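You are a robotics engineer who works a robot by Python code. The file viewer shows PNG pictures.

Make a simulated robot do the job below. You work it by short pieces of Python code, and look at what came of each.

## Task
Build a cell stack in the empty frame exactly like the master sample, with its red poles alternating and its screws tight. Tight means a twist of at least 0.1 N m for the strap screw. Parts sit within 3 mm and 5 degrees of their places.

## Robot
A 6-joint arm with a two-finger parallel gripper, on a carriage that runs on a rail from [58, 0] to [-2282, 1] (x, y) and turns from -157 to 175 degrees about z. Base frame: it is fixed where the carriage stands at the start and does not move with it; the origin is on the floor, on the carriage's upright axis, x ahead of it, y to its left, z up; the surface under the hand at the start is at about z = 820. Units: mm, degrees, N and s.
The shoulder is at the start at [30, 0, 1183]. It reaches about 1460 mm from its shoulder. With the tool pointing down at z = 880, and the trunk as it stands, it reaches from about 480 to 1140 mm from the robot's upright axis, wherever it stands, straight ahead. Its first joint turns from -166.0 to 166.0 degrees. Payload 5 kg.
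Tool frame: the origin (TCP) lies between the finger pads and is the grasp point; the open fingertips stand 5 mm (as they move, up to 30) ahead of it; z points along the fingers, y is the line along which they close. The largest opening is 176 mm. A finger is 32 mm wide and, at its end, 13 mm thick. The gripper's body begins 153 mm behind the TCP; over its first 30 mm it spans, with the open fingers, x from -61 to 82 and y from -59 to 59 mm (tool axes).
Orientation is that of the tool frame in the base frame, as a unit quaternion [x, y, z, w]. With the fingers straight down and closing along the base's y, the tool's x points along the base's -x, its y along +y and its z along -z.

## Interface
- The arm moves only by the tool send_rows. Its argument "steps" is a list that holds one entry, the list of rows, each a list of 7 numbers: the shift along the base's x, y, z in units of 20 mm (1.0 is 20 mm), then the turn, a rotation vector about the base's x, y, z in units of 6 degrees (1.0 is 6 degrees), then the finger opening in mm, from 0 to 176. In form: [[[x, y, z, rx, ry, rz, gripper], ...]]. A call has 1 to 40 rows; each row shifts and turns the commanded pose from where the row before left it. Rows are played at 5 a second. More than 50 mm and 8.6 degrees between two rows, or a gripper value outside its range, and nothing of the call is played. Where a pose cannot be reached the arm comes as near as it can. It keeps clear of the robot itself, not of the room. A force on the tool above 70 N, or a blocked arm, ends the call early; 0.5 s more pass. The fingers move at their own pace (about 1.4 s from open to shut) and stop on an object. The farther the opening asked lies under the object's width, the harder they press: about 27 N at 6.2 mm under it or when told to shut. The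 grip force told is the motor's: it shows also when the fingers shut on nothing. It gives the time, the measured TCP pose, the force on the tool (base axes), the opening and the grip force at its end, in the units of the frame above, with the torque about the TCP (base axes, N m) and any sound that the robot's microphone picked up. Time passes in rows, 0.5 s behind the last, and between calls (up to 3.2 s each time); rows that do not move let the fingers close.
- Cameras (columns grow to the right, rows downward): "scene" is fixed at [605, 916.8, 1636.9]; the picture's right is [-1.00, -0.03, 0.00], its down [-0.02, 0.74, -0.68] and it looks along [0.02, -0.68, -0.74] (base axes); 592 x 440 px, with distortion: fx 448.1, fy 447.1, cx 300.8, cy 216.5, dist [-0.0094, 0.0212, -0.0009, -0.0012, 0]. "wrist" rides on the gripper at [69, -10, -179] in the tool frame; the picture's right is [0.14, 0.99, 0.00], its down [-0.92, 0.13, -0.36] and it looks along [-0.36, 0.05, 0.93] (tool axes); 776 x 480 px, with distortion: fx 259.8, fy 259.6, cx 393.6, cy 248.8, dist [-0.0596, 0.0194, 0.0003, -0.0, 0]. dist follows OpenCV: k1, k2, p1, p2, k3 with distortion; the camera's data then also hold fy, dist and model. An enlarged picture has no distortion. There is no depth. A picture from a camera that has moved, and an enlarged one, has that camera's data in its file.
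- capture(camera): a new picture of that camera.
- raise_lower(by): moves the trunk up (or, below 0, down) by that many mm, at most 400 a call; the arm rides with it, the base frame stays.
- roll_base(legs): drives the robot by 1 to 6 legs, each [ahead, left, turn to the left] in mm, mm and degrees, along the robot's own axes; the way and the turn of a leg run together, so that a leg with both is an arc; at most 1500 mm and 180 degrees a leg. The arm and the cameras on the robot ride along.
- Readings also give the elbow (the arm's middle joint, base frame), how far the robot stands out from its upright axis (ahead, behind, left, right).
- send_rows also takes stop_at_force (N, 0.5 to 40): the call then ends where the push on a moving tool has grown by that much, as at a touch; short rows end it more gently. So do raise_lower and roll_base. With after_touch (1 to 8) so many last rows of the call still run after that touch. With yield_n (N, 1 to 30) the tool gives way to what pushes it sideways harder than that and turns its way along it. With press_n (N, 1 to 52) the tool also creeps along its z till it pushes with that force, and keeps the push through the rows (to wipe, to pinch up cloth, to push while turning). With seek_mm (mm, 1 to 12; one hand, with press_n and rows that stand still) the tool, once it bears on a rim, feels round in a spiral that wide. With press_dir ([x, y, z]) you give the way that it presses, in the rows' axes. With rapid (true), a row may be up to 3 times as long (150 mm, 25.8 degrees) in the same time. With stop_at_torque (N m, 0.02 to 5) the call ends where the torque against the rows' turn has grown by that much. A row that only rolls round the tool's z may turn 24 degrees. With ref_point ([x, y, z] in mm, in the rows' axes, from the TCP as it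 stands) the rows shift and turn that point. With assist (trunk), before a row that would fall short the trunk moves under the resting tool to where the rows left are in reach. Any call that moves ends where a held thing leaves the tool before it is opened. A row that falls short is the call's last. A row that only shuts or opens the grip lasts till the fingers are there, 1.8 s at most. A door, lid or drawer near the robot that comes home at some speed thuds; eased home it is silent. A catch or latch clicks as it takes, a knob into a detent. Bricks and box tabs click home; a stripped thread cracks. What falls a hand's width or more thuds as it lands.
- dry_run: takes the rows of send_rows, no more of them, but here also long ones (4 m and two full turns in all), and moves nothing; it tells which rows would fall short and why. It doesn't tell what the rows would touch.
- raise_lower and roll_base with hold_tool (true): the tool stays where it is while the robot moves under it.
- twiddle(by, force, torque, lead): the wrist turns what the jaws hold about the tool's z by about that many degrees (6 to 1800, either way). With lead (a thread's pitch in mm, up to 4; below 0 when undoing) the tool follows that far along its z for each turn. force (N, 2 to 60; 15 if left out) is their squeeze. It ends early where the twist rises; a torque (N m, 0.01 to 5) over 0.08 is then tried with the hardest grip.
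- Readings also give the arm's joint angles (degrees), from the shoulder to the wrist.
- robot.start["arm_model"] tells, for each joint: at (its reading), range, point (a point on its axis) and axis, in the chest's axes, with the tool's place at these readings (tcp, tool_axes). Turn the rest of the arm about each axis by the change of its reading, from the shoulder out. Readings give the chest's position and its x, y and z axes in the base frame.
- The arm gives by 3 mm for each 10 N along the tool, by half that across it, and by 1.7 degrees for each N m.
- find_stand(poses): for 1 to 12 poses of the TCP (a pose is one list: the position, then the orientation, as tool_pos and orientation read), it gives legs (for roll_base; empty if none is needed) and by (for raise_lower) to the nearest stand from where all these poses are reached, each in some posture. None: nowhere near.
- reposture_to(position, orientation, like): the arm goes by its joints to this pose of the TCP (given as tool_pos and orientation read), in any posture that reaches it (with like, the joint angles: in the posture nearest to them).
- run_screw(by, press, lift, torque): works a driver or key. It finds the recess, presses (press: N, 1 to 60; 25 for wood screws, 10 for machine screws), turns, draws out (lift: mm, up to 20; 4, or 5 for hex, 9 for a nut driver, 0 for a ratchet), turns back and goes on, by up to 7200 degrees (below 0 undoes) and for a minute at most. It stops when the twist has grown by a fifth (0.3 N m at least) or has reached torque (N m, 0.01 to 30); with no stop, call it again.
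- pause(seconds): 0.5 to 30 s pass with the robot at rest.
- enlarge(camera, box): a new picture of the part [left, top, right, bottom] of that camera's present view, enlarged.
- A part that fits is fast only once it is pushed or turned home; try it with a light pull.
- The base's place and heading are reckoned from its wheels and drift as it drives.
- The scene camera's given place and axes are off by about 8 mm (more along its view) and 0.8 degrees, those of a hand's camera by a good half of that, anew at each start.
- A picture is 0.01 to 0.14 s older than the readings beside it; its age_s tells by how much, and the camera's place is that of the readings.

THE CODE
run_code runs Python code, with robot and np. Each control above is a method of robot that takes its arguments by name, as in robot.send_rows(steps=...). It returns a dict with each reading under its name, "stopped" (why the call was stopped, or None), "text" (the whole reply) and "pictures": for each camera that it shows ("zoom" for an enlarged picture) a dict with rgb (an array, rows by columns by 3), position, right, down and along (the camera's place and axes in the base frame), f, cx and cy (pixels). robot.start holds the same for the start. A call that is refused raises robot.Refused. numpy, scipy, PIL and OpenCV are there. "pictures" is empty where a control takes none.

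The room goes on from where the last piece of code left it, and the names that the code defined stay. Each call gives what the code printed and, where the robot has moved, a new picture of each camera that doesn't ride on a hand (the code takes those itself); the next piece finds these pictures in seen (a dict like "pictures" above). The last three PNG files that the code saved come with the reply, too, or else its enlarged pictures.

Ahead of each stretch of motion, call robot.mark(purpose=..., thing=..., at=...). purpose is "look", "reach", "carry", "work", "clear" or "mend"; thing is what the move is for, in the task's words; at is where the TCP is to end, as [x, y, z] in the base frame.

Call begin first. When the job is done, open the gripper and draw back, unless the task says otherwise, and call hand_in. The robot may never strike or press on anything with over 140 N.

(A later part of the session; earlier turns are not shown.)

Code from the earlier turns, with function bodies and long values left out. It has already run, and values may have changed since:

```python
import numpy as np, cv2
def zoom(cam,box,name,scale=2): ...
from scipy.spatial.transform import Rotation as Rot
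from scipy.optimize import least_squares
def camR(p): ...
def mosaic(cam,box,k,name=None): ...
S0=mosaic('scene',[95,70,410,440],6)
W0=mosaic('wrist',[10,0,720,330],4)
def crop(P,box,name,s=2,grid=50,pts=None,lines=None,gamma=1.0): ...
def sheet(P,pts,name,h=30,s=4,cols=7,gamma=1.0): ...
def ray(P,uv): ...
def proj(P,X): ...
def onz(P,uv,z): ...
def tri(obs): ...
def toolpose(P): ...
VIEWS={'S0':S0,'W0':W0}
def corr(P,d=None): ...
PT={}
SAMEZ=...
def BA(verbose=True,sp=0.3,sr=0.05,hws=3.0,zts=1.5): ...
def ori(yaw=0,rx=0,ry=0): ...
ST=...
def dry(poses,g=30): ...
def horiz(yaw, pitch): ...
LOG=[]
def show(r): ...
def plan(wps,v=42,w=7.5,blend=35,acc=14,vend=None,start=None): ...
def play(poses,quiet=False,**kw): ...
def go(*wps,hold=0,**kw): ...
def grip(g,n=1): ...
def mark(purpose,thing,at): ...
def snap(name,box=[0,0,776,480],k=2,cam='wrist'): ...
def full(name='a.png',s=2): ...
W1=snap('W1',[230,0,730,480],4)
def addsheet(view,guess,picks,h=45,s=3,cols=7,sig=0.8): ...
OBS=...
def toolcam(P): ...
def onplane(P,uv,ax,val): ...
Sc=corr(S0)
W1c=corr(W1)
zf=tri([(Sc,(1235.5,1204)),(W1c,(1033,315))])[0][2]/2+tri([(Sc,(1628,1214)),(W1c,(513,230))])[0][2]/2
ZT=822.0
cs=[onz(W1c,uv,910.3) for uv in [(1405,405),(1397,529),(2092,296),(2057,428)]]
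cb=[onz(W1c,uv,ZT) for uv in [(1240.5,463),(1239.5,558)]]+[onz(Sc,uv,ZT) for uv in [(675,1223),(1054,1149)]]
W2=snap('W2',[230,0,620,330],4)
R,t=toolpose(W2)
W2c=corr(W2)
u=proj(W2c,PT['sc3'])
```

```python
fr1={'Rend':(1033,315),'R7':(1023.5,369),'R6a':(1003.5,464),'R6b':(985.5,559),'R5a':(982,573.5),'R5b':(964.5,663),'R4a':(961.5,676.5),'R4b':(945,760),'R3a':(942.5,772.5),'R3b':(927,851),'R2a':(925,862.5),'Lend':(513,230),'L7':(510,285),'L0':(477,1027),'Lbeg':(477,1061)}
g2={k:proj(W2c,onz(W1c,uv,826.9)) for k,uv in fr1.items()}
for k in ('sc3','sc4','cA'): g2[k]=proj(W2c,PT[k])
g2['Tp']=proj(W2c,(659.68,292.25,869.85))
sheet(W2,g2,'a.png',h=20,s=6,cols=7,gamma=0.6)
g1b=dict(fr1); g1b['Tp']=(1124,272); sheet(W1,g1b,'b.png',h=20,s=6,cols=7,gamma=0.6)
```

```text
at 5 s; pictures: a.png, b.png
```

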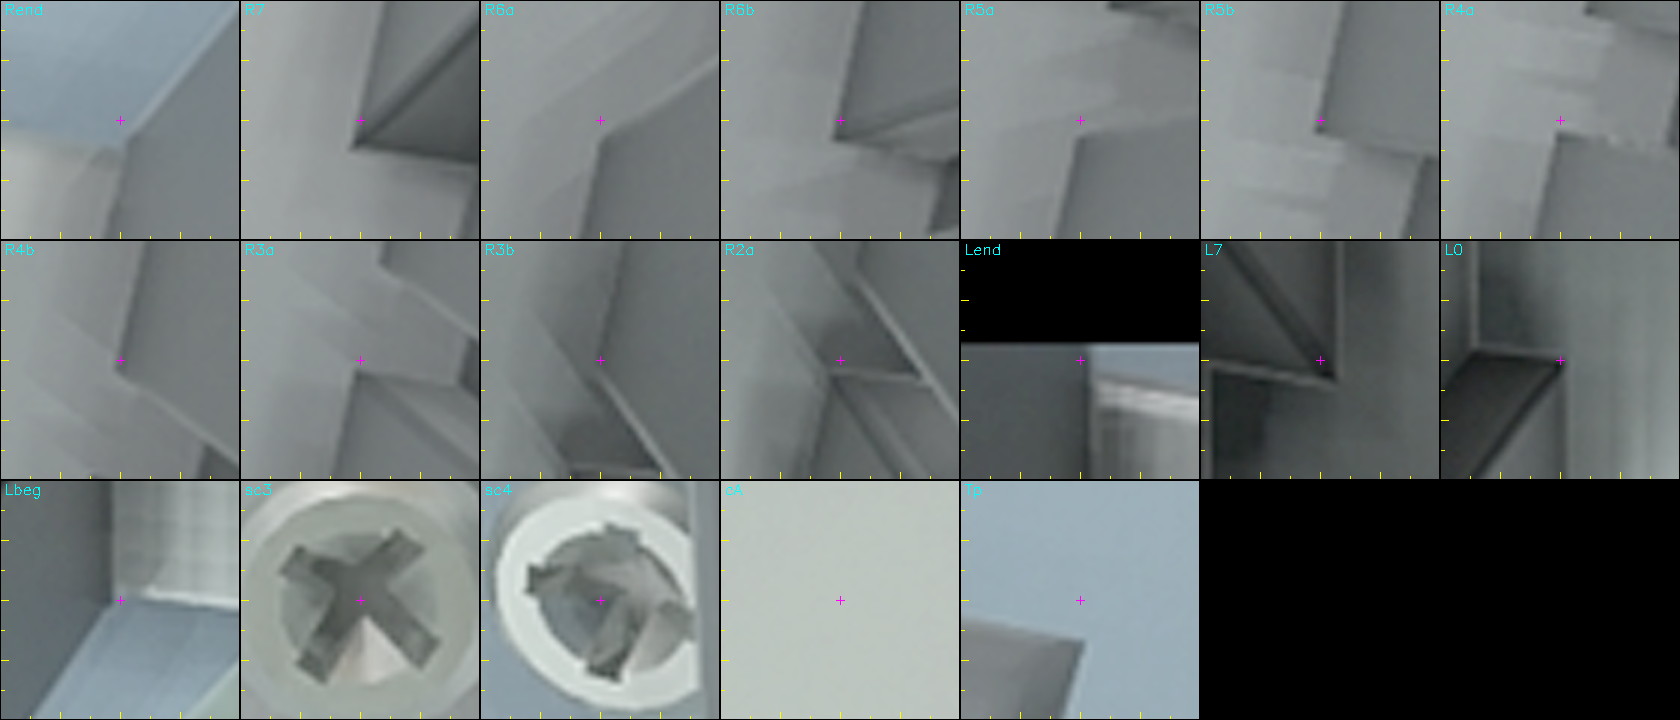

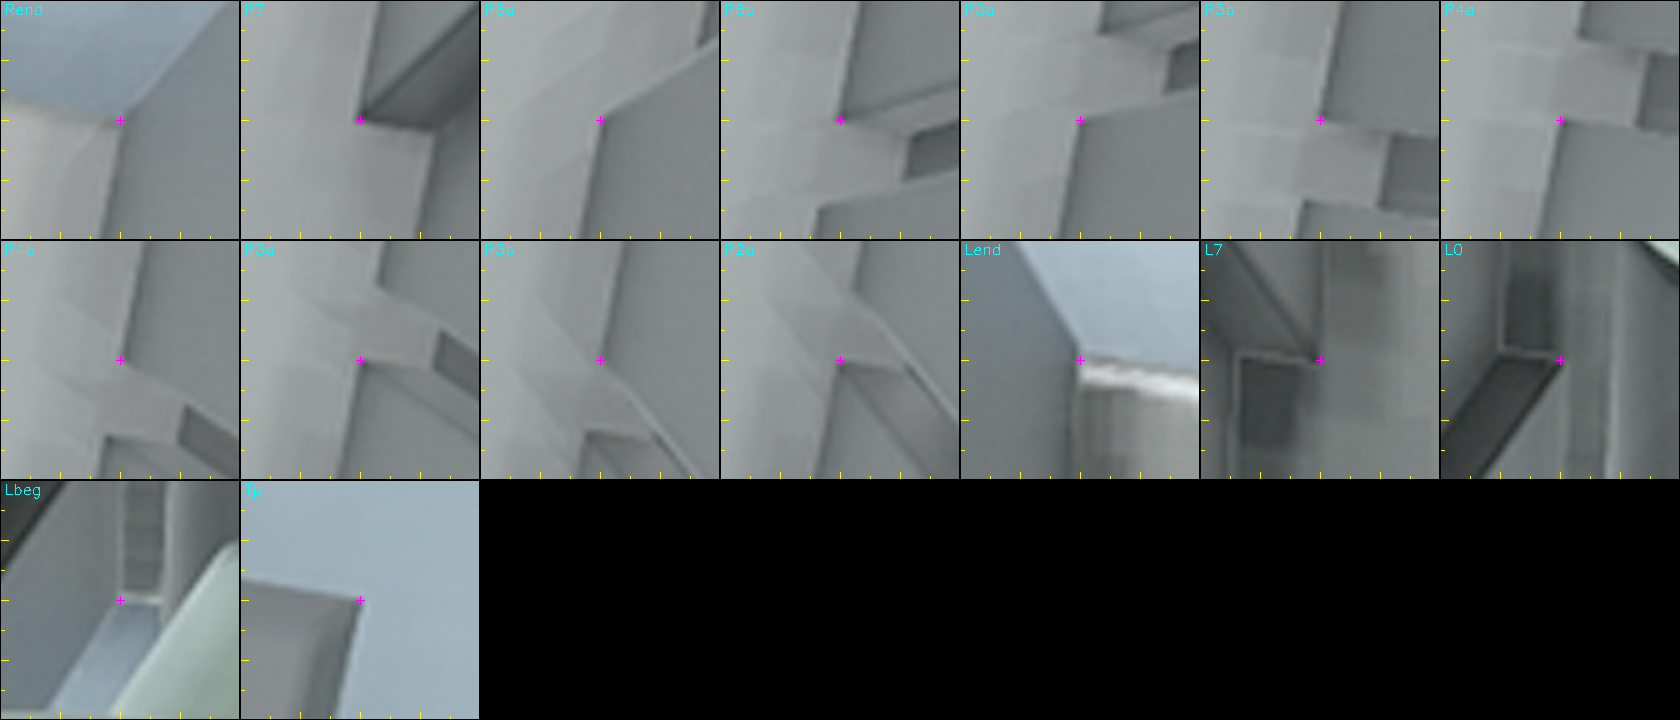

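```python
addsheet('W2',g2,dict(Rend=(126,146),R7=(353,149),R6a=(600,143),R6b=(835,139),R5a=(1078,138),R5b=(1317,132),R4a=(1557,132),R4b=(115,372),R3a=(356,370),R3b=(595,372),R2a=(831,375),Lend=(1093,374,1.5),L7=(1337,382),L0=(1563,361),Lbeg=(115,601),sc3=(359,604),sc4=(612,603),Tp=(1086,642)),h=20,s=6)
for k,uv in g1b.items(): OBS.append(('W1',k,np.array(uv,float),0.8))
OBS+=[('W2','cA',np.array([1482.5,1218.5]),1.2),('S0','Rend',np.array([1235.5,1204]),0.8),('S0','Lend',np.array([1628,1214.]),0.8),('S0','Tp',np.array([1203,1133.]),1.)]
SAMEZ.append(list(fr1))
x=BA(sp=0.5)
for v in (W0,W1,W2): print(toolpose(v)[1])
r=robot.capture(camera='wrist'); print(toolpose(r['pictures']['wrist'])[1])
```

```text
rms 0.4126205229425791 scene [-6.2  -5.01 -6.27  0.84 -0.2  -0.42] [1.32 1.52 2.38 0.06 0.07 0.06] 
wrist [ 0.56 -3.33 16.54 -0.24 -0.04  0.04] [0.28 0.6  1.64 0.06 0.07 0.05] pad [15.89 88.21  4.16 40.29 89.93 -0.03]
W0 [ 0.43 -0.34 -0.14 -0.01 -0.01  0.03]
W1 [-0.22 -0.   -0.07 -0.01  0.   -0.06]
W2 [-0.22  0.36  0.18  0.    0.    0.05]
L0 [498.73  50.58 826.53] [0.57 0.68 1.94]
L7 [498.67 278.34 826.52] [0.53 0.47 1.94]
Lbeg [499.08  37.09 826.54] [0.58 0.71 1.94]
Lend [498.72 291.47 826.54] [0.53 0.48 1.94]
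R2a [648.3  132.1  826.54] [0.41 0.5  1.95]
R3a [648.18 162.67 826.53] [0.4  0.45 1.95]
R3b [648.28 136.18 826.53] [0.41 0.49 1.95]
R4a [648.1  193.07 826.53] [0.4  0.43 1.95]
R4b [648.16 166.69 826.53] [0.4  0.45 1.95]
R5a [648.07 223.54 826.53] [0.4  0.42 1.95]
R5b [648.19 197.21 826.53] [0.4  0.42 1.95]
R6a [647.96 253.82 826.53] [0.4  0.42 1.95]
R6b [648.18 227.68 826.53] [0.4  0.42 1.95]
R7 [648.08 278.48 826.52] [0.41 0.44 1.95]
Rend [647.96 291.96 826.54] [0.41 0.45 1.94]
Tp [659.96 292.24 869.53] [0.42 0.46 1.9 ]
cA [722.8  123.81 910.17] [0.44 0.49 1.85]
cB [794.3  272.76 910.17] [0.55 0.47 1.85]
cC [787.37 400.45 914.33] [0.61 0.62 1.93]
cD [787.33 456.3  914.32] [0.64 0.7  1.94]
cE [787.29 511.93 914.34] [0.67 0.8  1.94]
cF [787.09 623.49 914.32] [0.76 1.02 1.95]
e1a [858.65 108.02 914.71] [0.65 0.61 1.84]
e1b [806.87 107.8  914.72] [0.55 0.54 1.84]
e2a [858.57 182.86 914.72] [0.65 0.54 1.84]
e2b [806.81 182.58 914.71] [0.55 0.46 1.84]
eb [831.8  212.8  828.76] [0.67 0.52 1.97]
fb0 [573.49  25.24 828.74] [0.49 0.73 1.97]
fb1 [573.47 304.43 828.75] [0.46 0.49 1.97]
kb [579.   -81.12 828.73] [0.53 0.97 1.97]
kh1 [ 578.96 -233.75  832.86] [0.71 2.95 2.84]
kh2 [ 578.99 -193.87  832.86] [0.67 2.71 2.84]
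kh3 [ 578.89 -154.07  832.86] [0.63 2.46 2.84]
kh4 [ 578.88 -114.28  832.86] [0.58 2.28 2.84]
m1 [ 878.61 -276.76  928.04] [0.86 1.52 1.9 ]
m2 [ 826.85 -276.87  928.07] [0.78 1.51 1.9 ]
m3 [878.54 -70.41 928.05] [0.76 0.94 1.9 ]
m4 [826.78 -70.48 928.05] [0.66 0.92 1.9 ]
mb [852.7  -33.92 828.78] [0.72 0.91 1.97]
s1a [ 657.89 -294.15  843.86] [0.68 1.66 2.05]
s1b [660.77 -87.85 843.9 ] [0.5  1.09 2.06]
s2a [ 726.37 -225.58  831.36] [0.65 1.49 2.08]
s2b [708.13 -21.29 854.21] [0.5  0.99 2.13]
sc1 [638.26 -30.68 840.09] [0.46 0.86 2.  ]
sc2 [672.29  72.34 840.09] [0.44 0.67 2.  ]
sc3 [592.53 132.16 844.89] [0.39 0.52 2.02]
sc4 [469.04 102.57 840.08] [0.62 0.59 2.  ]
tb0 [787.47 311.17 828.76] [0.57 0.51 1.96]
finger res [ 0.58 -0.42 -0.08 -1.11  0.22  0.93 -0.27 -0.73  0.58 -0.47 -0.55  0.03  0.57  0.69 -0.26  0.73 -0.74 -0.89 -0.11 -0.57 -0.67  1.29  1.62  1.09]
[ 809.4  252.3 1156.4]
[ 588.61  129.75 1019.27]
[593.57 132.04 903.14]
[593.57 132.04 903.14]
at 5 s; pictures: none, as the robot has not moved
```

```python
ST['p']=ST['p']+np.array([0.9,-1.0,0.0])   # tracked command now in measured coordinates
r=go(((592.4,132.2,869),None,16),v=20,vend=5,hold=2)
def now():
    p=robot.capture(camera='wrist')['pictures']['wrist']; p['cam']='wrist'; R,t=toolpose(p)
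    print('rest pose',t,'err',t-ST['p'],'rot',(Rot.from_matrix(R)*ST['R'].inv()).as_rotvec(degrees=True)); return R,t
def zw(box,cam='wrist'):
    z=robot.enlarge(camera=cam,box=[int(b) for b in box])['pictures']['zoom']; z['cam']=cam; return z
now()
z=zw([330,205,460,285]); T=toolcam(z)
crop(z,[0,0,776,480],'a.png',s=2,grid=40,pts=[proj(corr(z),PT['sc3']),proj(T,(0,0,24.1))])
print(proj(corr(z),PT['sc3']),proj(T,(0,0,24.1)))
```

```text
t 6.6 pos [592.9, 133.3, 866.3] err [ 0.5  1.1 -2.7] rot [ 0.  0. -0.] F [0.8, -0.8, -0.8] T [-0.01, -0.01, 0.0] w 15.9 gf 0.1 stop None {}
rest pose [592.74 132.98 869.21] err [0.34 0.78 0.21] rot [-0.06 -0.04  0.1 ]
[371.4  222.17] [374.  217.2]
at 7 s; pictures: scene, a.png
```

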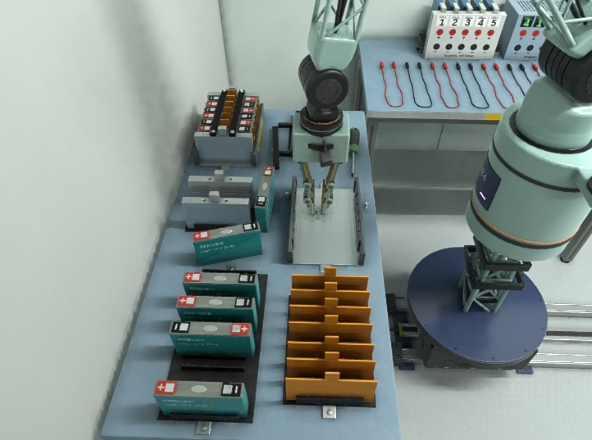

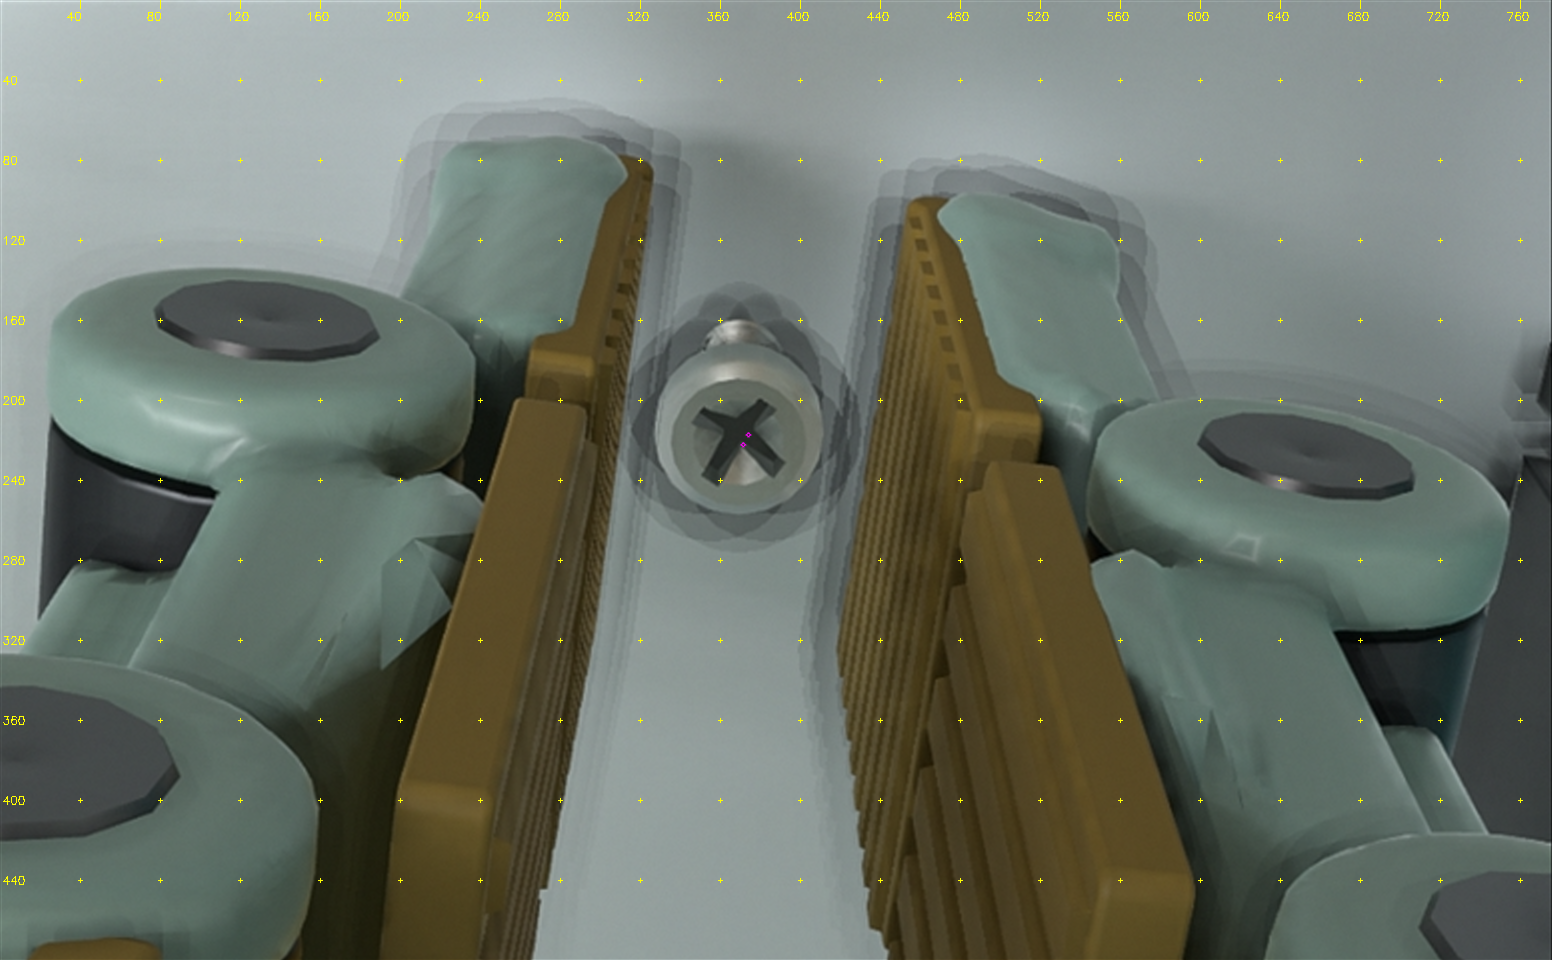

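```python
r=grip(6,2); now()
z=zw([330,205,460,285]); T=toolcam(z)
crop(z,[0,0,776,480],'a.png',s=2,grid=40,pts=[proj(T,(0,0,24.1))])
```

```text
t 7.4 pos [592.9, 133.3, 866.3] err [ 0.5  1.1 -2.7] rot [ 0.  0. -0.] F [0.9, 0.0, -0.2] T [-0.04, 0.01, 0.0] w 10.3 gf 15.8 stop None {}
rest pose [592.88 132.9  869.31] err [0.48 0.7  0.31] rot [-0.05 -0.05  0.11]
at 7 s; pictures: scene, a.png
```

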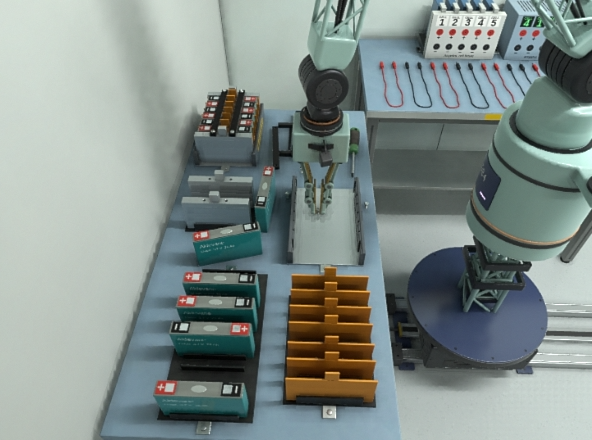

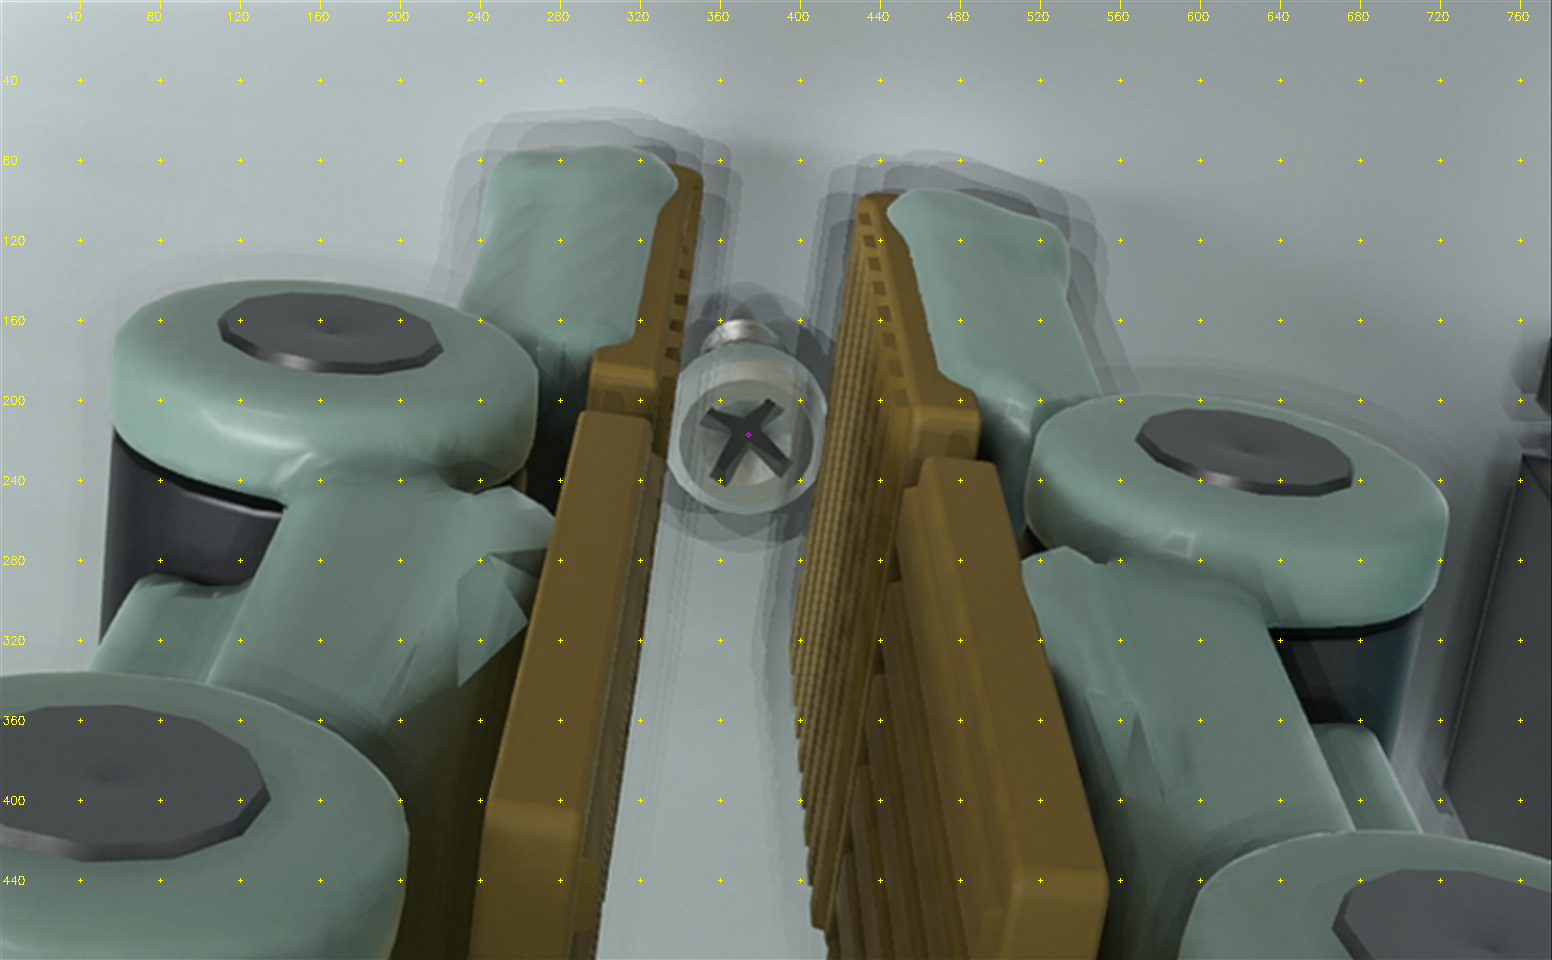

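```python
mark('carry','strap screw, out of the frame into the screw block',(578.9,-114.3,866))
r=go(((592.4,132.2,915),),((578.6,-114.6,915),),((578.6,-114.6,897),),hold=1)
now()
W3=snap('W3',[150,0,620,400],4); W3c=corr(W3)
crop(W3,[0,0,W3['rgb'].shape[1],W3['rgb'].shape[0]],'b.png',s=0.85,grid=100,pts=[proj(W3c,PT[k]) for k in PT if k[0] not in 'LR'])
z=zw([330,195,460,275]); T=toolcam(z)
crop(z,[0,0,776,480],'a.png',s=2,grid=40,pts=[proj(T,(0,0,24.1)),proj(T,(0,0,42.8)),proj(corr(z),PT['kh4'])])
```

```text
t 10.3 pos [577.6, -114.8, 896.2] err [-1.  -0.2 -0.8] rot [-0.08  0.08 -0.  ] F [0.5, -0.4, 0.5] T [-0.05, 0.07, -0.02] w 10.3 gf 16.0 stop None {}
rest pose [ 577.77 -113.9   896.82] err [-0.83  0.7  -0.18] rot [-0.24  0.06 -0.03]
at 10 s; pictures: scene, b.png, a.png
```

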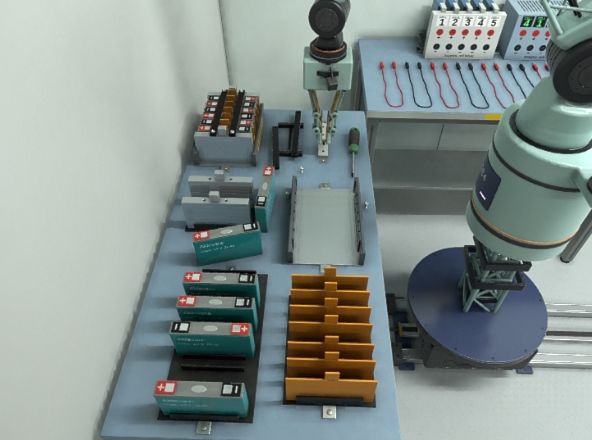

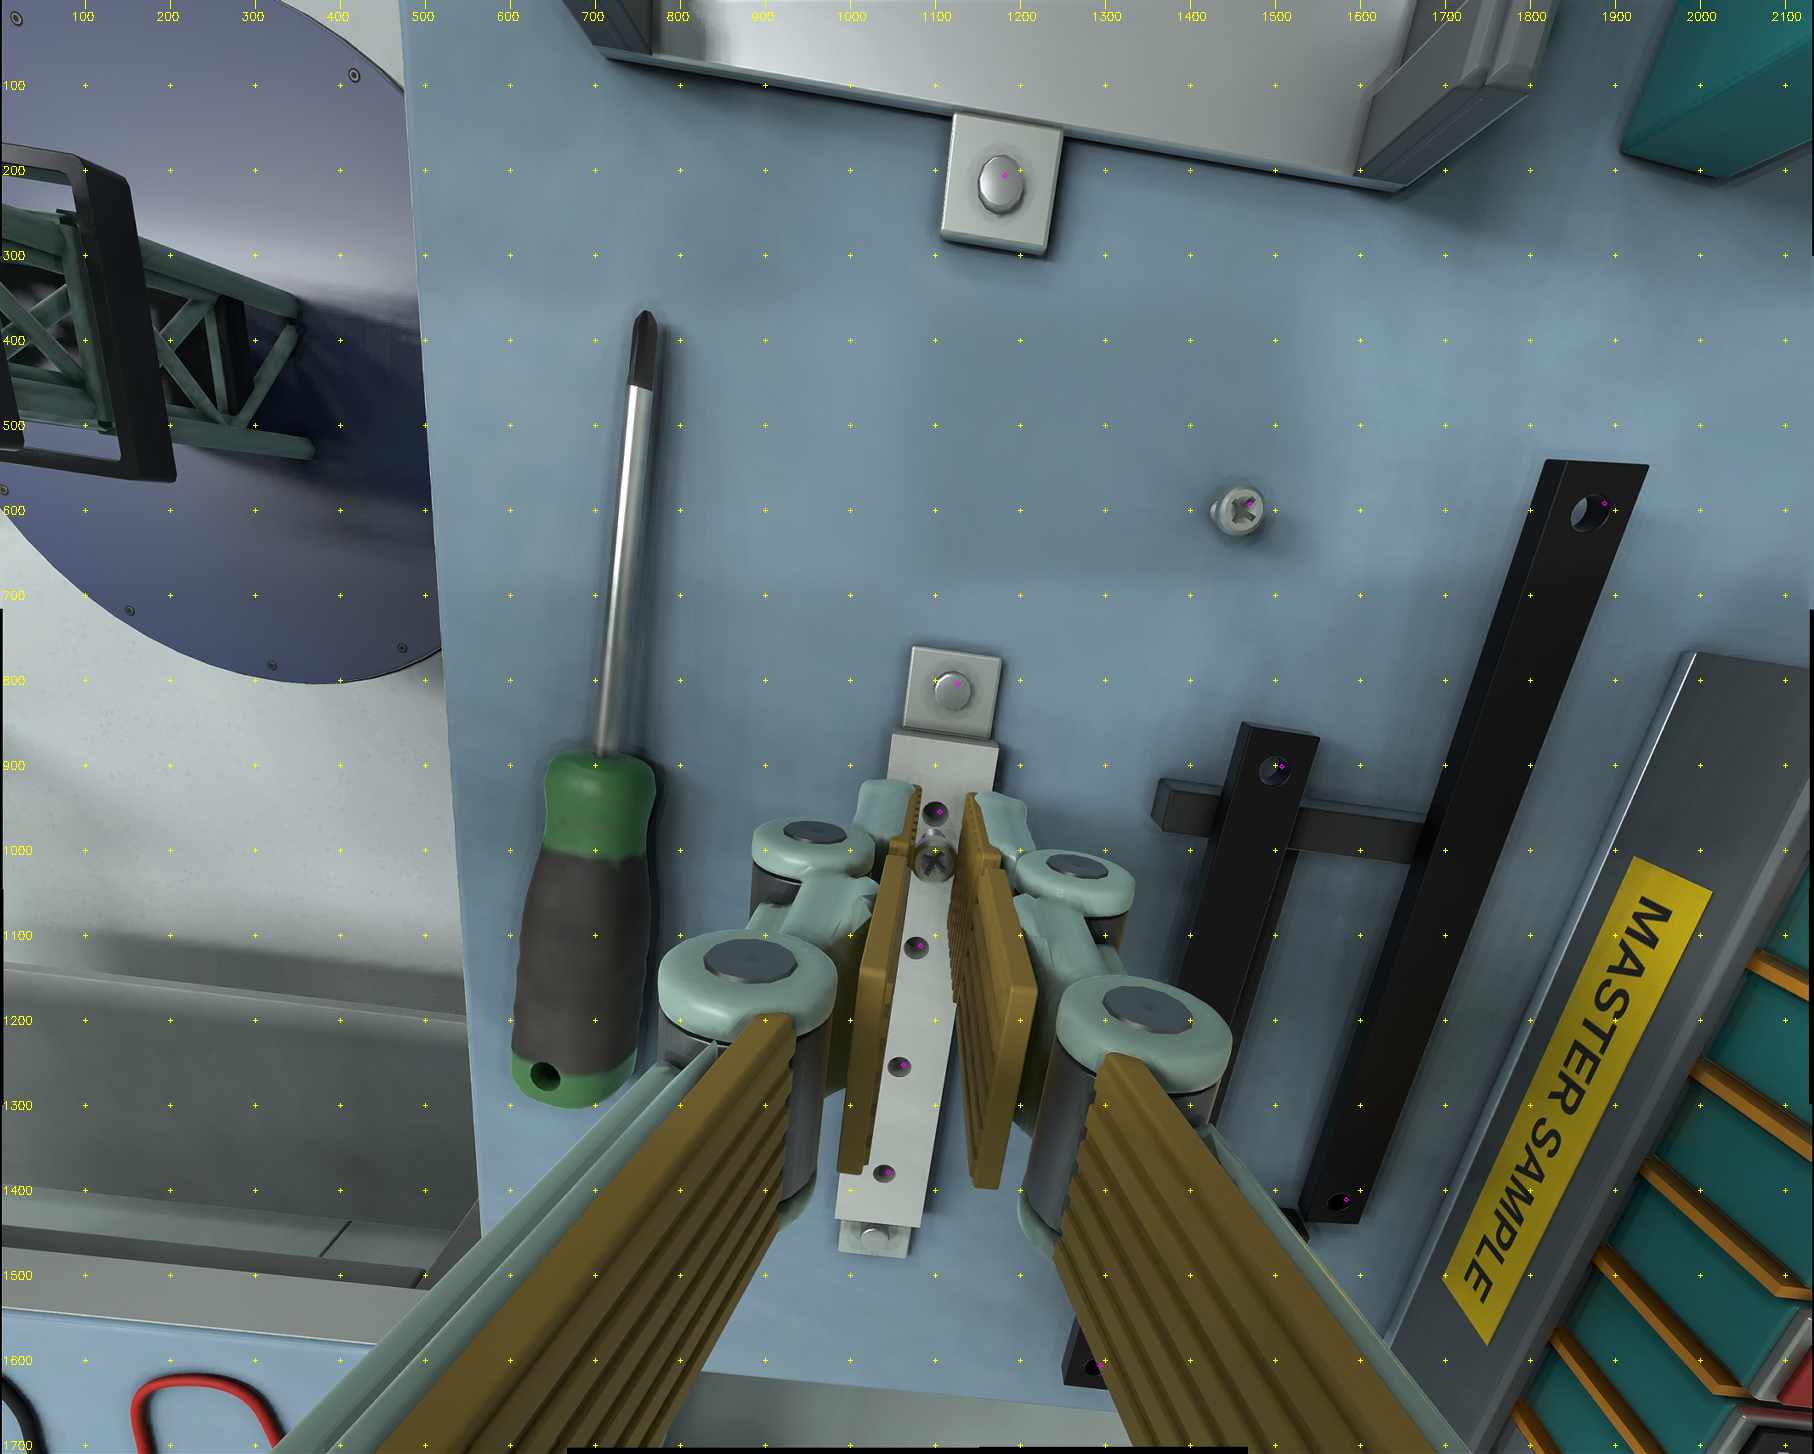

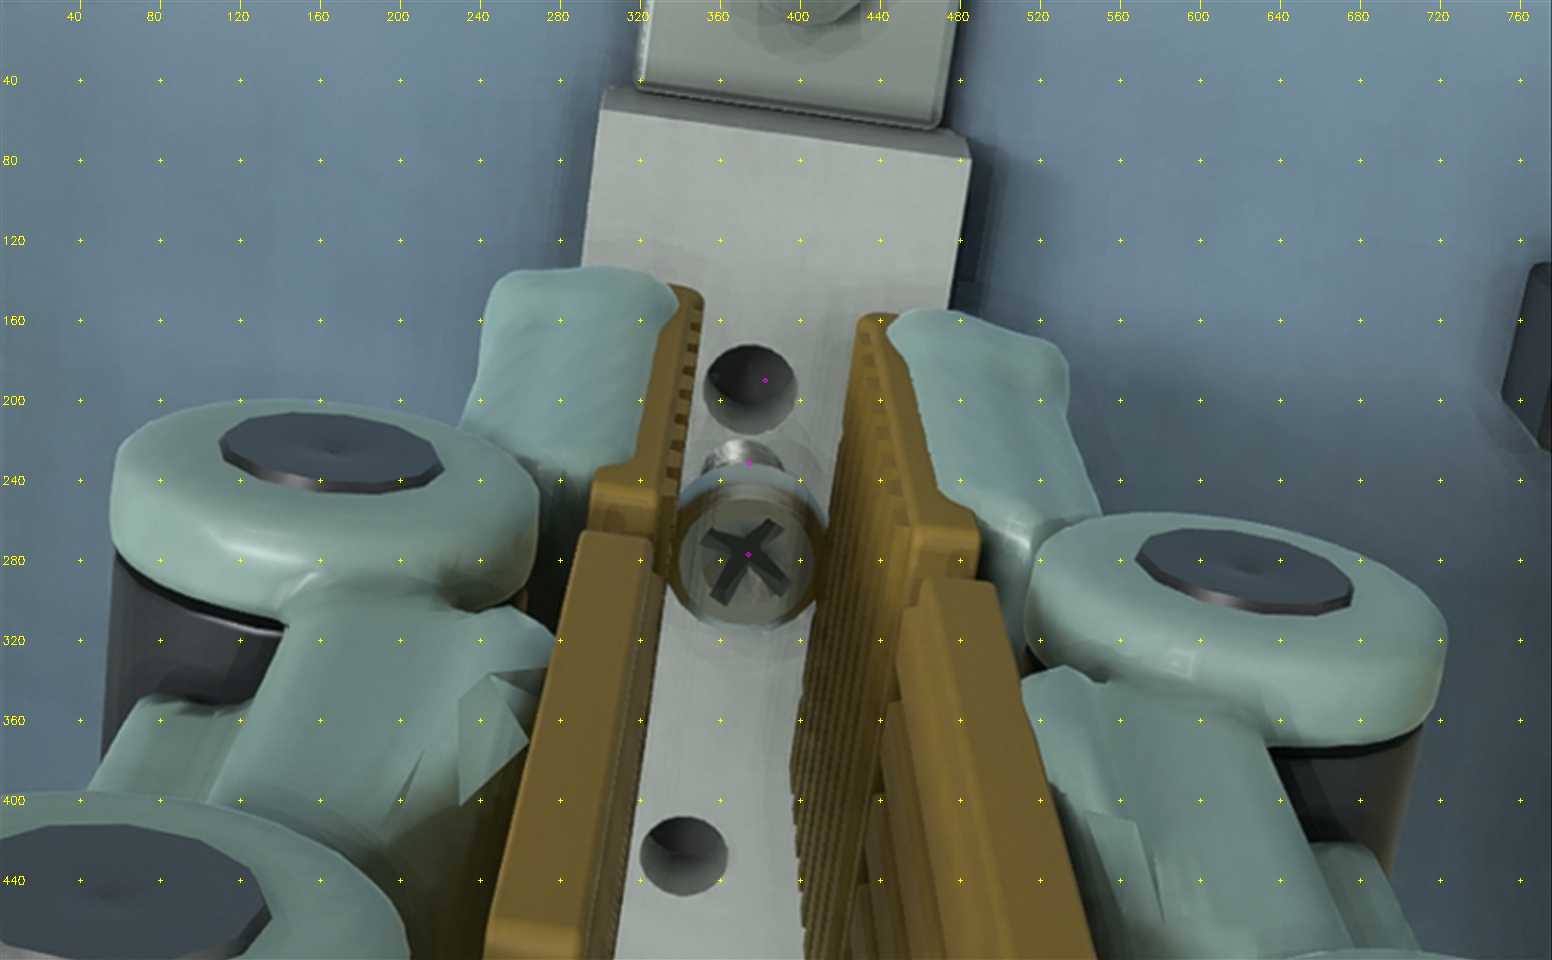

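```python
g3={k:proj(W3c,PT[k]) for k in ['fb0','kb','kh4','kh3','kh2','kh1','sc1','s1b','s1a','s2a','s2b','Lbeg']}
g3['dhole']=np.array([545,1077])/0.85; g3['dtip']=np.array([646,311])/0.85
sheet(W3,g3,'a.png',h=45,s=3,cols=7,gamma=0.6)
```

```text
at 10 s; pictures: a.png
```

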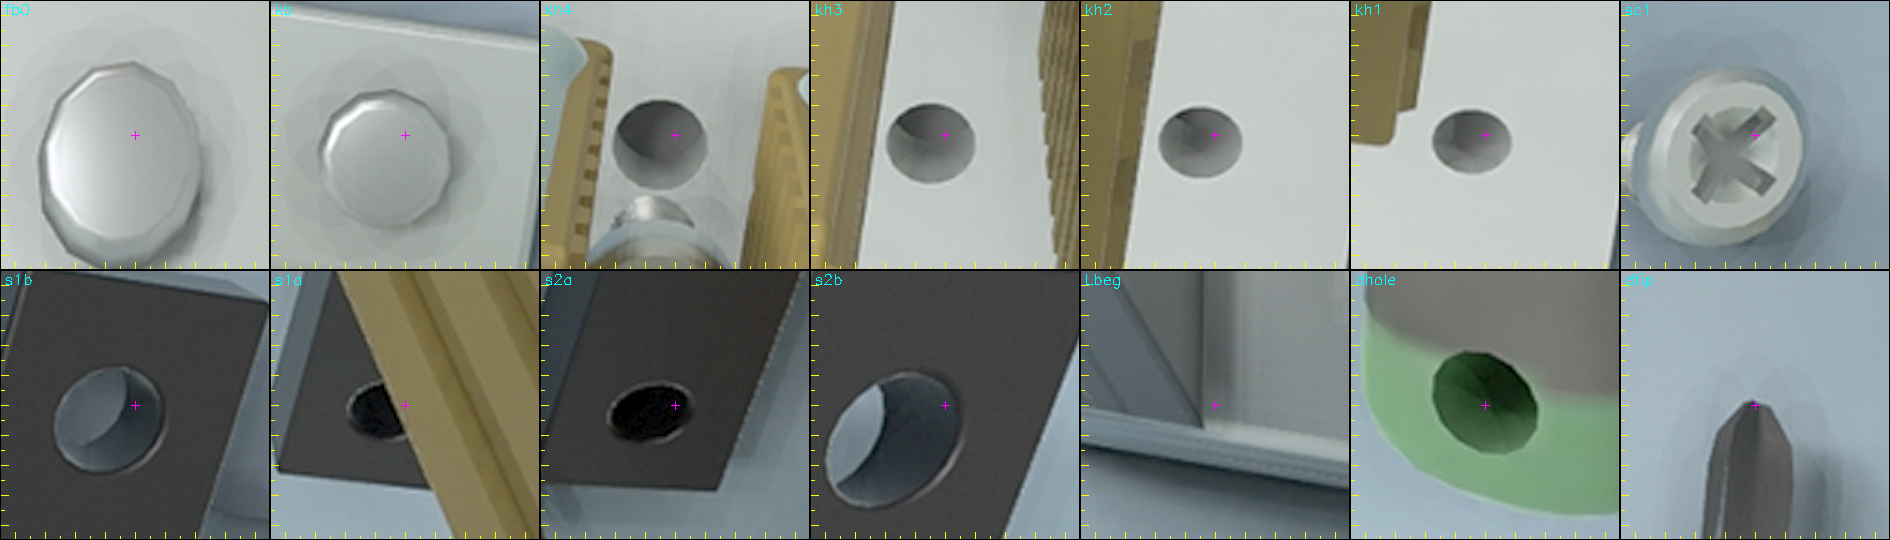

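```python
addsheet('W3',g3,dict(fb0=(123,152,1.2),kb=(387,158),kh4=(661,144),kh3=(931,143),kh2=(1201,143),kh1=(1472,142),sc1=(1734,154),s1b=(109,420),s1a=(383,410,1.2),s2a=(650,412),s2b=(894,439),Lbeg=(1205,429),dhole=(1485,402),dtip=(1754,400)))
OBS+=[('S0','dhole',np.array([1612,396.]),0.8),('S0','dtip',np.array([1591.5,687.5]),1.0)]
x=BA(sp=0.8,sr=0.1)
def fixview(P,names,zfix=None):
    """per-view pose from known points (tool translation+rotation), small priors"""
    Q=corr(P); ob=[(o[1],o[2]) for o in OBS if VIEWS[o[0]] is P and o[1] in names]
    R0,t0=toolpose(P)
    def mk(e):
        dR=Rot.from_rotvec(np.radians(e[3:])).as_matrix(); V=dict(Q); V['position']=t0+dR@(Q['position']-t0)+e[:3]
        for k in('right','down','along'): V[k]=dR@Q[k]
        return V
    s=least_squares(lambda e:np.r_[np.ravel([proj(mk(e),PT[n])-uv for n,uv in ob])/0.8,e[:3]/0.8,e[3:]/0.1],np.zeros(6))
    V=mk(s.x); V['tool']=t0+s.x[:3]; V['toolR']=Rot.from_rotvec(np.radians(s.x[3:])).as_matrix()@R0; return V
W3f=fixview(W3,PT); print('true tool',W3f['tool'],'cmd',ST['p'])
print('hole in tool frame',W3f['toolR'].T@(PT['kh4']-W3f['tool']))
print('head',onplane(T,(373.5,280.5),2,24.4),'tip (top edge minus radius)',onplane(T,(370.5,220),2,42.5))
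```

```text
rms 0.424899183983431 scene [-6.74 -4.53 -8.35  0.84 -0.16 -0.41] [1.51 1.55 2.58 0.06 0.07 0.07] 
wrist [ 0.62 -3.25 16.4  -0.22 -0.05  0.05] [0.31 0.61 1.67 0.07 0.08 0.05] pad [15.9  88.28  4.17 40.37 89.97 -0.02]
W0 [ 0.74 -0.36 -0.06 -0.04 -0.    0.02]
W1 [-0.56 -0.11 -0.09 -0.04  0.03 -0.08]
W2 [-0.6   0.18 -0.15 -0.    0.02  0.04]
W3 [ 0.32  0.32  0.21  0.   -0.05  0.06]
L0 [498.08  50.14 825.75] [0.6  0.62 1.89]
L7 [498.12 278.5  825.74] [0.64 0.63 1.89]
Lbeg [498.46  36.65 825.77] [0.59 0.6  1.88]
Lend [498.2  291.67 825.76] [0.64 0.65 1.89]
R2a [648.06 131.8  825.76] [0.52 0.53 1.89]
R3a [647.96 162.44 825.75] [0.52 0.52 1.89]
R3b [648.04 135.89 825.75] [0.52 0.53 1.89]
R4a [647.89 192.92 825.75] [0.53 0.53 1.89]
R4b [647.94 166.48 825.75] [0.52 0.52 1.89]
R5a [647.88 223.46 825.75] [0.54 0.55 1.89]
R5b [647.98 197.07 825.75] [0.53 0.53 1.89]
R6a [647.79 253.81 825.75] [0.55 0.58 1.89]
R6b [647.99 227.61 825.75] [0.54 0.55 1.89]
R7 [647.92 278.53 825.74] [0.56 0.61 1.89]
Rend [647.82 292.06 825.75] [0.56 0.62 1.89]
Tp [659.87 292.34 868.8 ] [0.57 0.63 1.87]
cA [722.81 123.42 909.49] [0.55 0.53 1.84]
cB [794.56 272.7  909.48] [0.68 0.63 1.84]
cC [787.71 400.67 913.47] [0.75 0.83 1.92]
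cD [787.71 456.66 913.46] [0.79 0.92 1.92]
cE [787.7  512.42 913.47] [0.84 1.01 1.92]
cF [787.58 624.27 913.43] [0.94 1.23 1.93]
dhole [ 481.72 -197.71  853.06] [0.82 1.31 2.18]
dtip [498.13  -8.83 826.57] [0.63 0.65 1.99]
e1a [858.97 107.52 914.01] [0.73 0.63 1.84]
e1b [807.07 107.31 914.01] [0.65 0.57 1.84]
e2a [858.94 182.55 914.01] [0.74 0.63 1.84]
e2b [807.05 182.29 914.  ] [0.66 0.56 1.84]
eb [832.07 212.54 827.84] [0.77 0.62 1.91]
fb0 [573.1   24.95 827.92] [0.54 0.61 1.91]
fb1 [573.18 304.63 827.83] [0.6  0.67 1.91]
kb [578.4  -82.54 827.7 ] [0.56 0.76 1.91]
kh1 [ 578.36 -235.09  832.13] [0.67 1.2  1.99]
kh2 [ 578.38 -195.08  832.12] [0.63 1.07 1.99]
kh3 [ 578.31 -155.04  832.13] [0.6  0.95 1.99]
kh4 [ 578.33 -115.07  832.14] [0.57 0.85 1.98]
m1 [ 878.83 -278.58  927.29] [0.91 1.27 1.9 ]
m2 [ 826.94 -278.68  927.32] [0.83 1.25 1.9 ]
m3 [878.86 -71.47 927.31] [0.81 0.84 1.9 ]
m4 [826.97 -71.54 927.31] [0.72 0.82 1.9 ]
mb [852.88 -34.83 827.86] [0.78 0.79 1.91]
s1a [ 657.31 -296.18  842.71] [0.7  1.24 1.93]
s1b [660.36 -89.07 842.73] [0.55 0.77 1.92]
s2a [ 726.21 -227.83  829.74] [0.69 1.1  1.95]
s2b [707.84 -22.78 852.3 ] [0.56 0.67 1.92]
sc1 [637.91 -31.45 839.3 ] [0.52 0.66 1.91]
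sc2 [672.1   71.83 839.29] [0.54 0.62 1.92]
sc3 [592.17 131.86 844.07] [0.5  0.55 1.97]
sc4 [468.32 102.25 839.28] [0.65 0.58 1.92]
tb0 [787.71 311.19 827.84] [0.7  0.69 1.91]
finger res [ 0.52 -0.31 -0.11 -1.03  0.14  1.07 -0.32 -0.54  0.49 -0.7  -0.54 -0.16  0.49  0.42 -0.23  0.6  -0.75 -1.02 -0.27 -0.69 -0.67  1.27  1.48  1.07]
true tool [ 578.09 -113.58  897.01] cmd [ 578.6 -114.6  897. ]
hole in tool frame [-1.22  0.26 64.88]
head [-0.58  0.01 24.4 ] tip (top edge minus radius) [ 1.69 -0.79 42.5 ]
at 10 s; pictures: none, as the robot has not moved
```

```python
p=ST['p']+np.array([0.8,-0.5,0])
r=go(((p[0],p[1],880),),v=20)
r=go(((p[0],p[1],865),),v=5,stop_at_force=4,hold=1); now()
z=zw([330,195,460,275]); T=toolcam(z)
crop(z,[0,0,776,480],'a.png',s=1.5,grid=40,pts=[proj(T,(0,0,24.1))])
```

```text
t 11.1 pos [579.7, -115.5, 879.5] err [ 0.3 -0.4 -0.5] rot [-0.24  0.24 -0.  ] F [0.0, 0.2, -0.7] T [0.02, -0.01, 0.0] w 10.3 gf 15.8 stop None {}
STOPPED: stopped in row 4: the force on the tool changed by as much as was asked; the commanded pose now lies on the row's line, as far along as the tool got
t 12.6 pos [579.1, -113.5, 864.5] err [0. 0. 0.] rot [0. 0. 0.] F [-0.2, 0.6, 0.0] T [-0.02, -0.02, 0.01] w 10.3 gf 15.8 stop stopped in row 4: the force on the tool changed by as much as was asked; the commanded pose now lies on the row's line, as far along as the tool got {}
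rest pose [ 579.71 -114.66  865.01] err [ 0.61 -1.16  0.51] rot [ 0.02 -0.24  0.01]
at 13 s; pictures: scene, a.png
```

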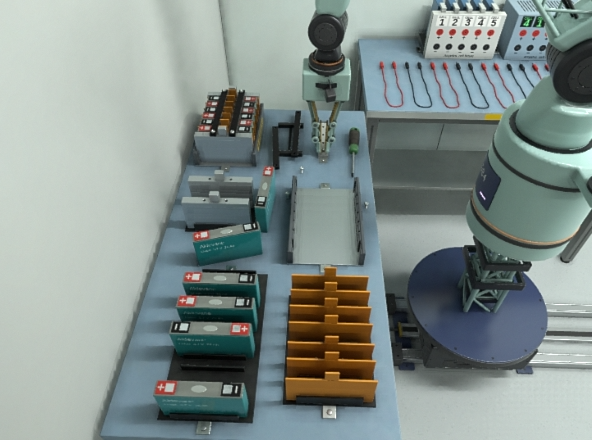

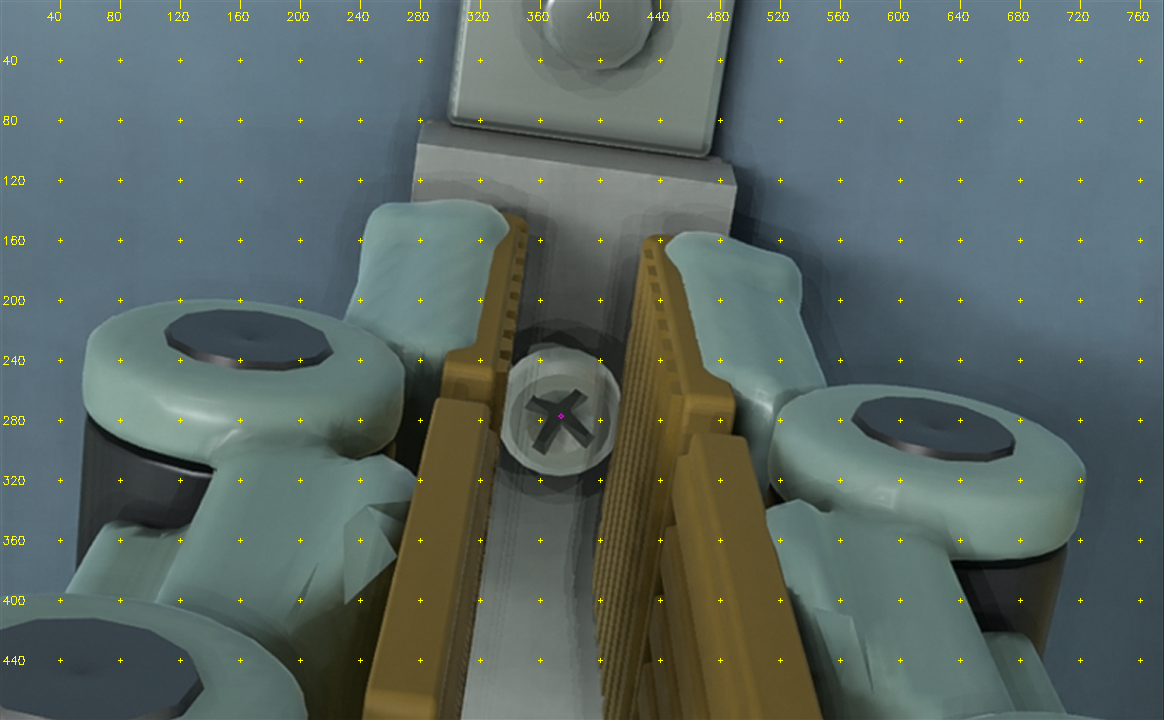

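```python
import re
ST['p']=np.array([579.4,-115.1,864.8]); ST['R']=ori(-90)
def play(poses,quiet=False,**kw):
    r=None
    for i in range(0,len(poses),40):
        rows=[];p,R=ST['p'],ST['R']; ch=poses[i:i+40]; prev=[(ST['p'],ST['R'],ST['g'])]+list(ch)
        for q,Q,g in ch:
            rows.append([float(a) for a in list((q-p)/20)+list((Q*R.inv()).as_rotvec(degrees=True)/6)+[g]]); p,R=q,Q
        r=robot.send_rows(steps=[rows],**kw); LOG.append(r['text']); ST['last']=r
        if r['stopped']:
            print('STOPPED:',r['stopped']); m=re.search(r'row (\d+)',r['stopped']); k=int(m.group(1)) if m else len(ch)
            k=min(max(k,1),len(ch)); t=np.array(r['tool_pos'],float)
            if 'wrist' in r.get('pictures',{}): t=(t+toolpose(r['pictures']['wrist'])[1])/2
            j=k
            while j>1 and np.linalg.norm(prev[j][0]-prev[j-1][0])<1e-6: j-=1
            a,b=prev[j-1],prev[j]; d=b[0]-a[0]
            if np.linalg.norm(d)>1e-6 and 'lies on the row' in r['stopped']:
                ST.update(p=a[0]+d*np.dot(t-a[0],d)/np.dot(d,d),R=b[1],g=prev[k][2])
            else: ST.update(p=t,R=Rot.from_quat(r['orientation']),g=prev[k][2]); print('command taken from the reading')
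            break
        ST.update(p=np.array(p,float),R=R,g=g)
    if not quiet: show(r)
    return r
Sc=corr(S0); Wc=fixview(W0,PT); W1c=fixview(W1,PT); W2c=fixview(W2,PT); W3c=W3f
for uv in [(1249.5,610),(1305.5,618),(1251.5,1014),(1300,1020.5),(1457.5,640.5),(1513,648.5),(1433,1037),(1481,1043.5)]: print(onz(Wc,uv,914))
print('knob1',tri([(Sc,(793,653.5)),(Wc,(1255.5,840.5))]),'knob2',tri([(Sc,(761,783.5)),(Wc,(1459.5,868))]))
for uv in [(1236.5,809),(1275,812),(1237,868),(1275,872)]: print(onz(Wc,uv,937.5))
crop(S0,[1170,1200,1770,1700],'a.png',s=2.6,grid=20)
crop(S0,[1170,1620,1770,2120],'b.png',s=2.6,grid=20)
crop(W0,[2000,0,2980,560],'c.png',s=1.9,grid=20)
```

```text
[755.11  97.44 914.  ]
[755.03 117.42 914.  ]
[910.74  97.55 914.  ]
[910.87 117.45 914.  ]
[755.1  172.18 914.  ]
[755.05 192.37 914.  ]
[910.65 172.5  914.  ]
[910.81 192.56 914.  ]
knob1 (array([832.62, 107.71, 937.4 ]), [0.17, 0.17]) knob2 (array([832.97, 182.21, 936.48]), [0.06, 0.06])
[822.23 100.97 937.5 ]
[821.4  114.78 937.5 ]
[843.93 100.95 937.5 ]
[843.51 114.87 937.5 ]
at 13 s; pictures: a.png, b.png, c.png
```

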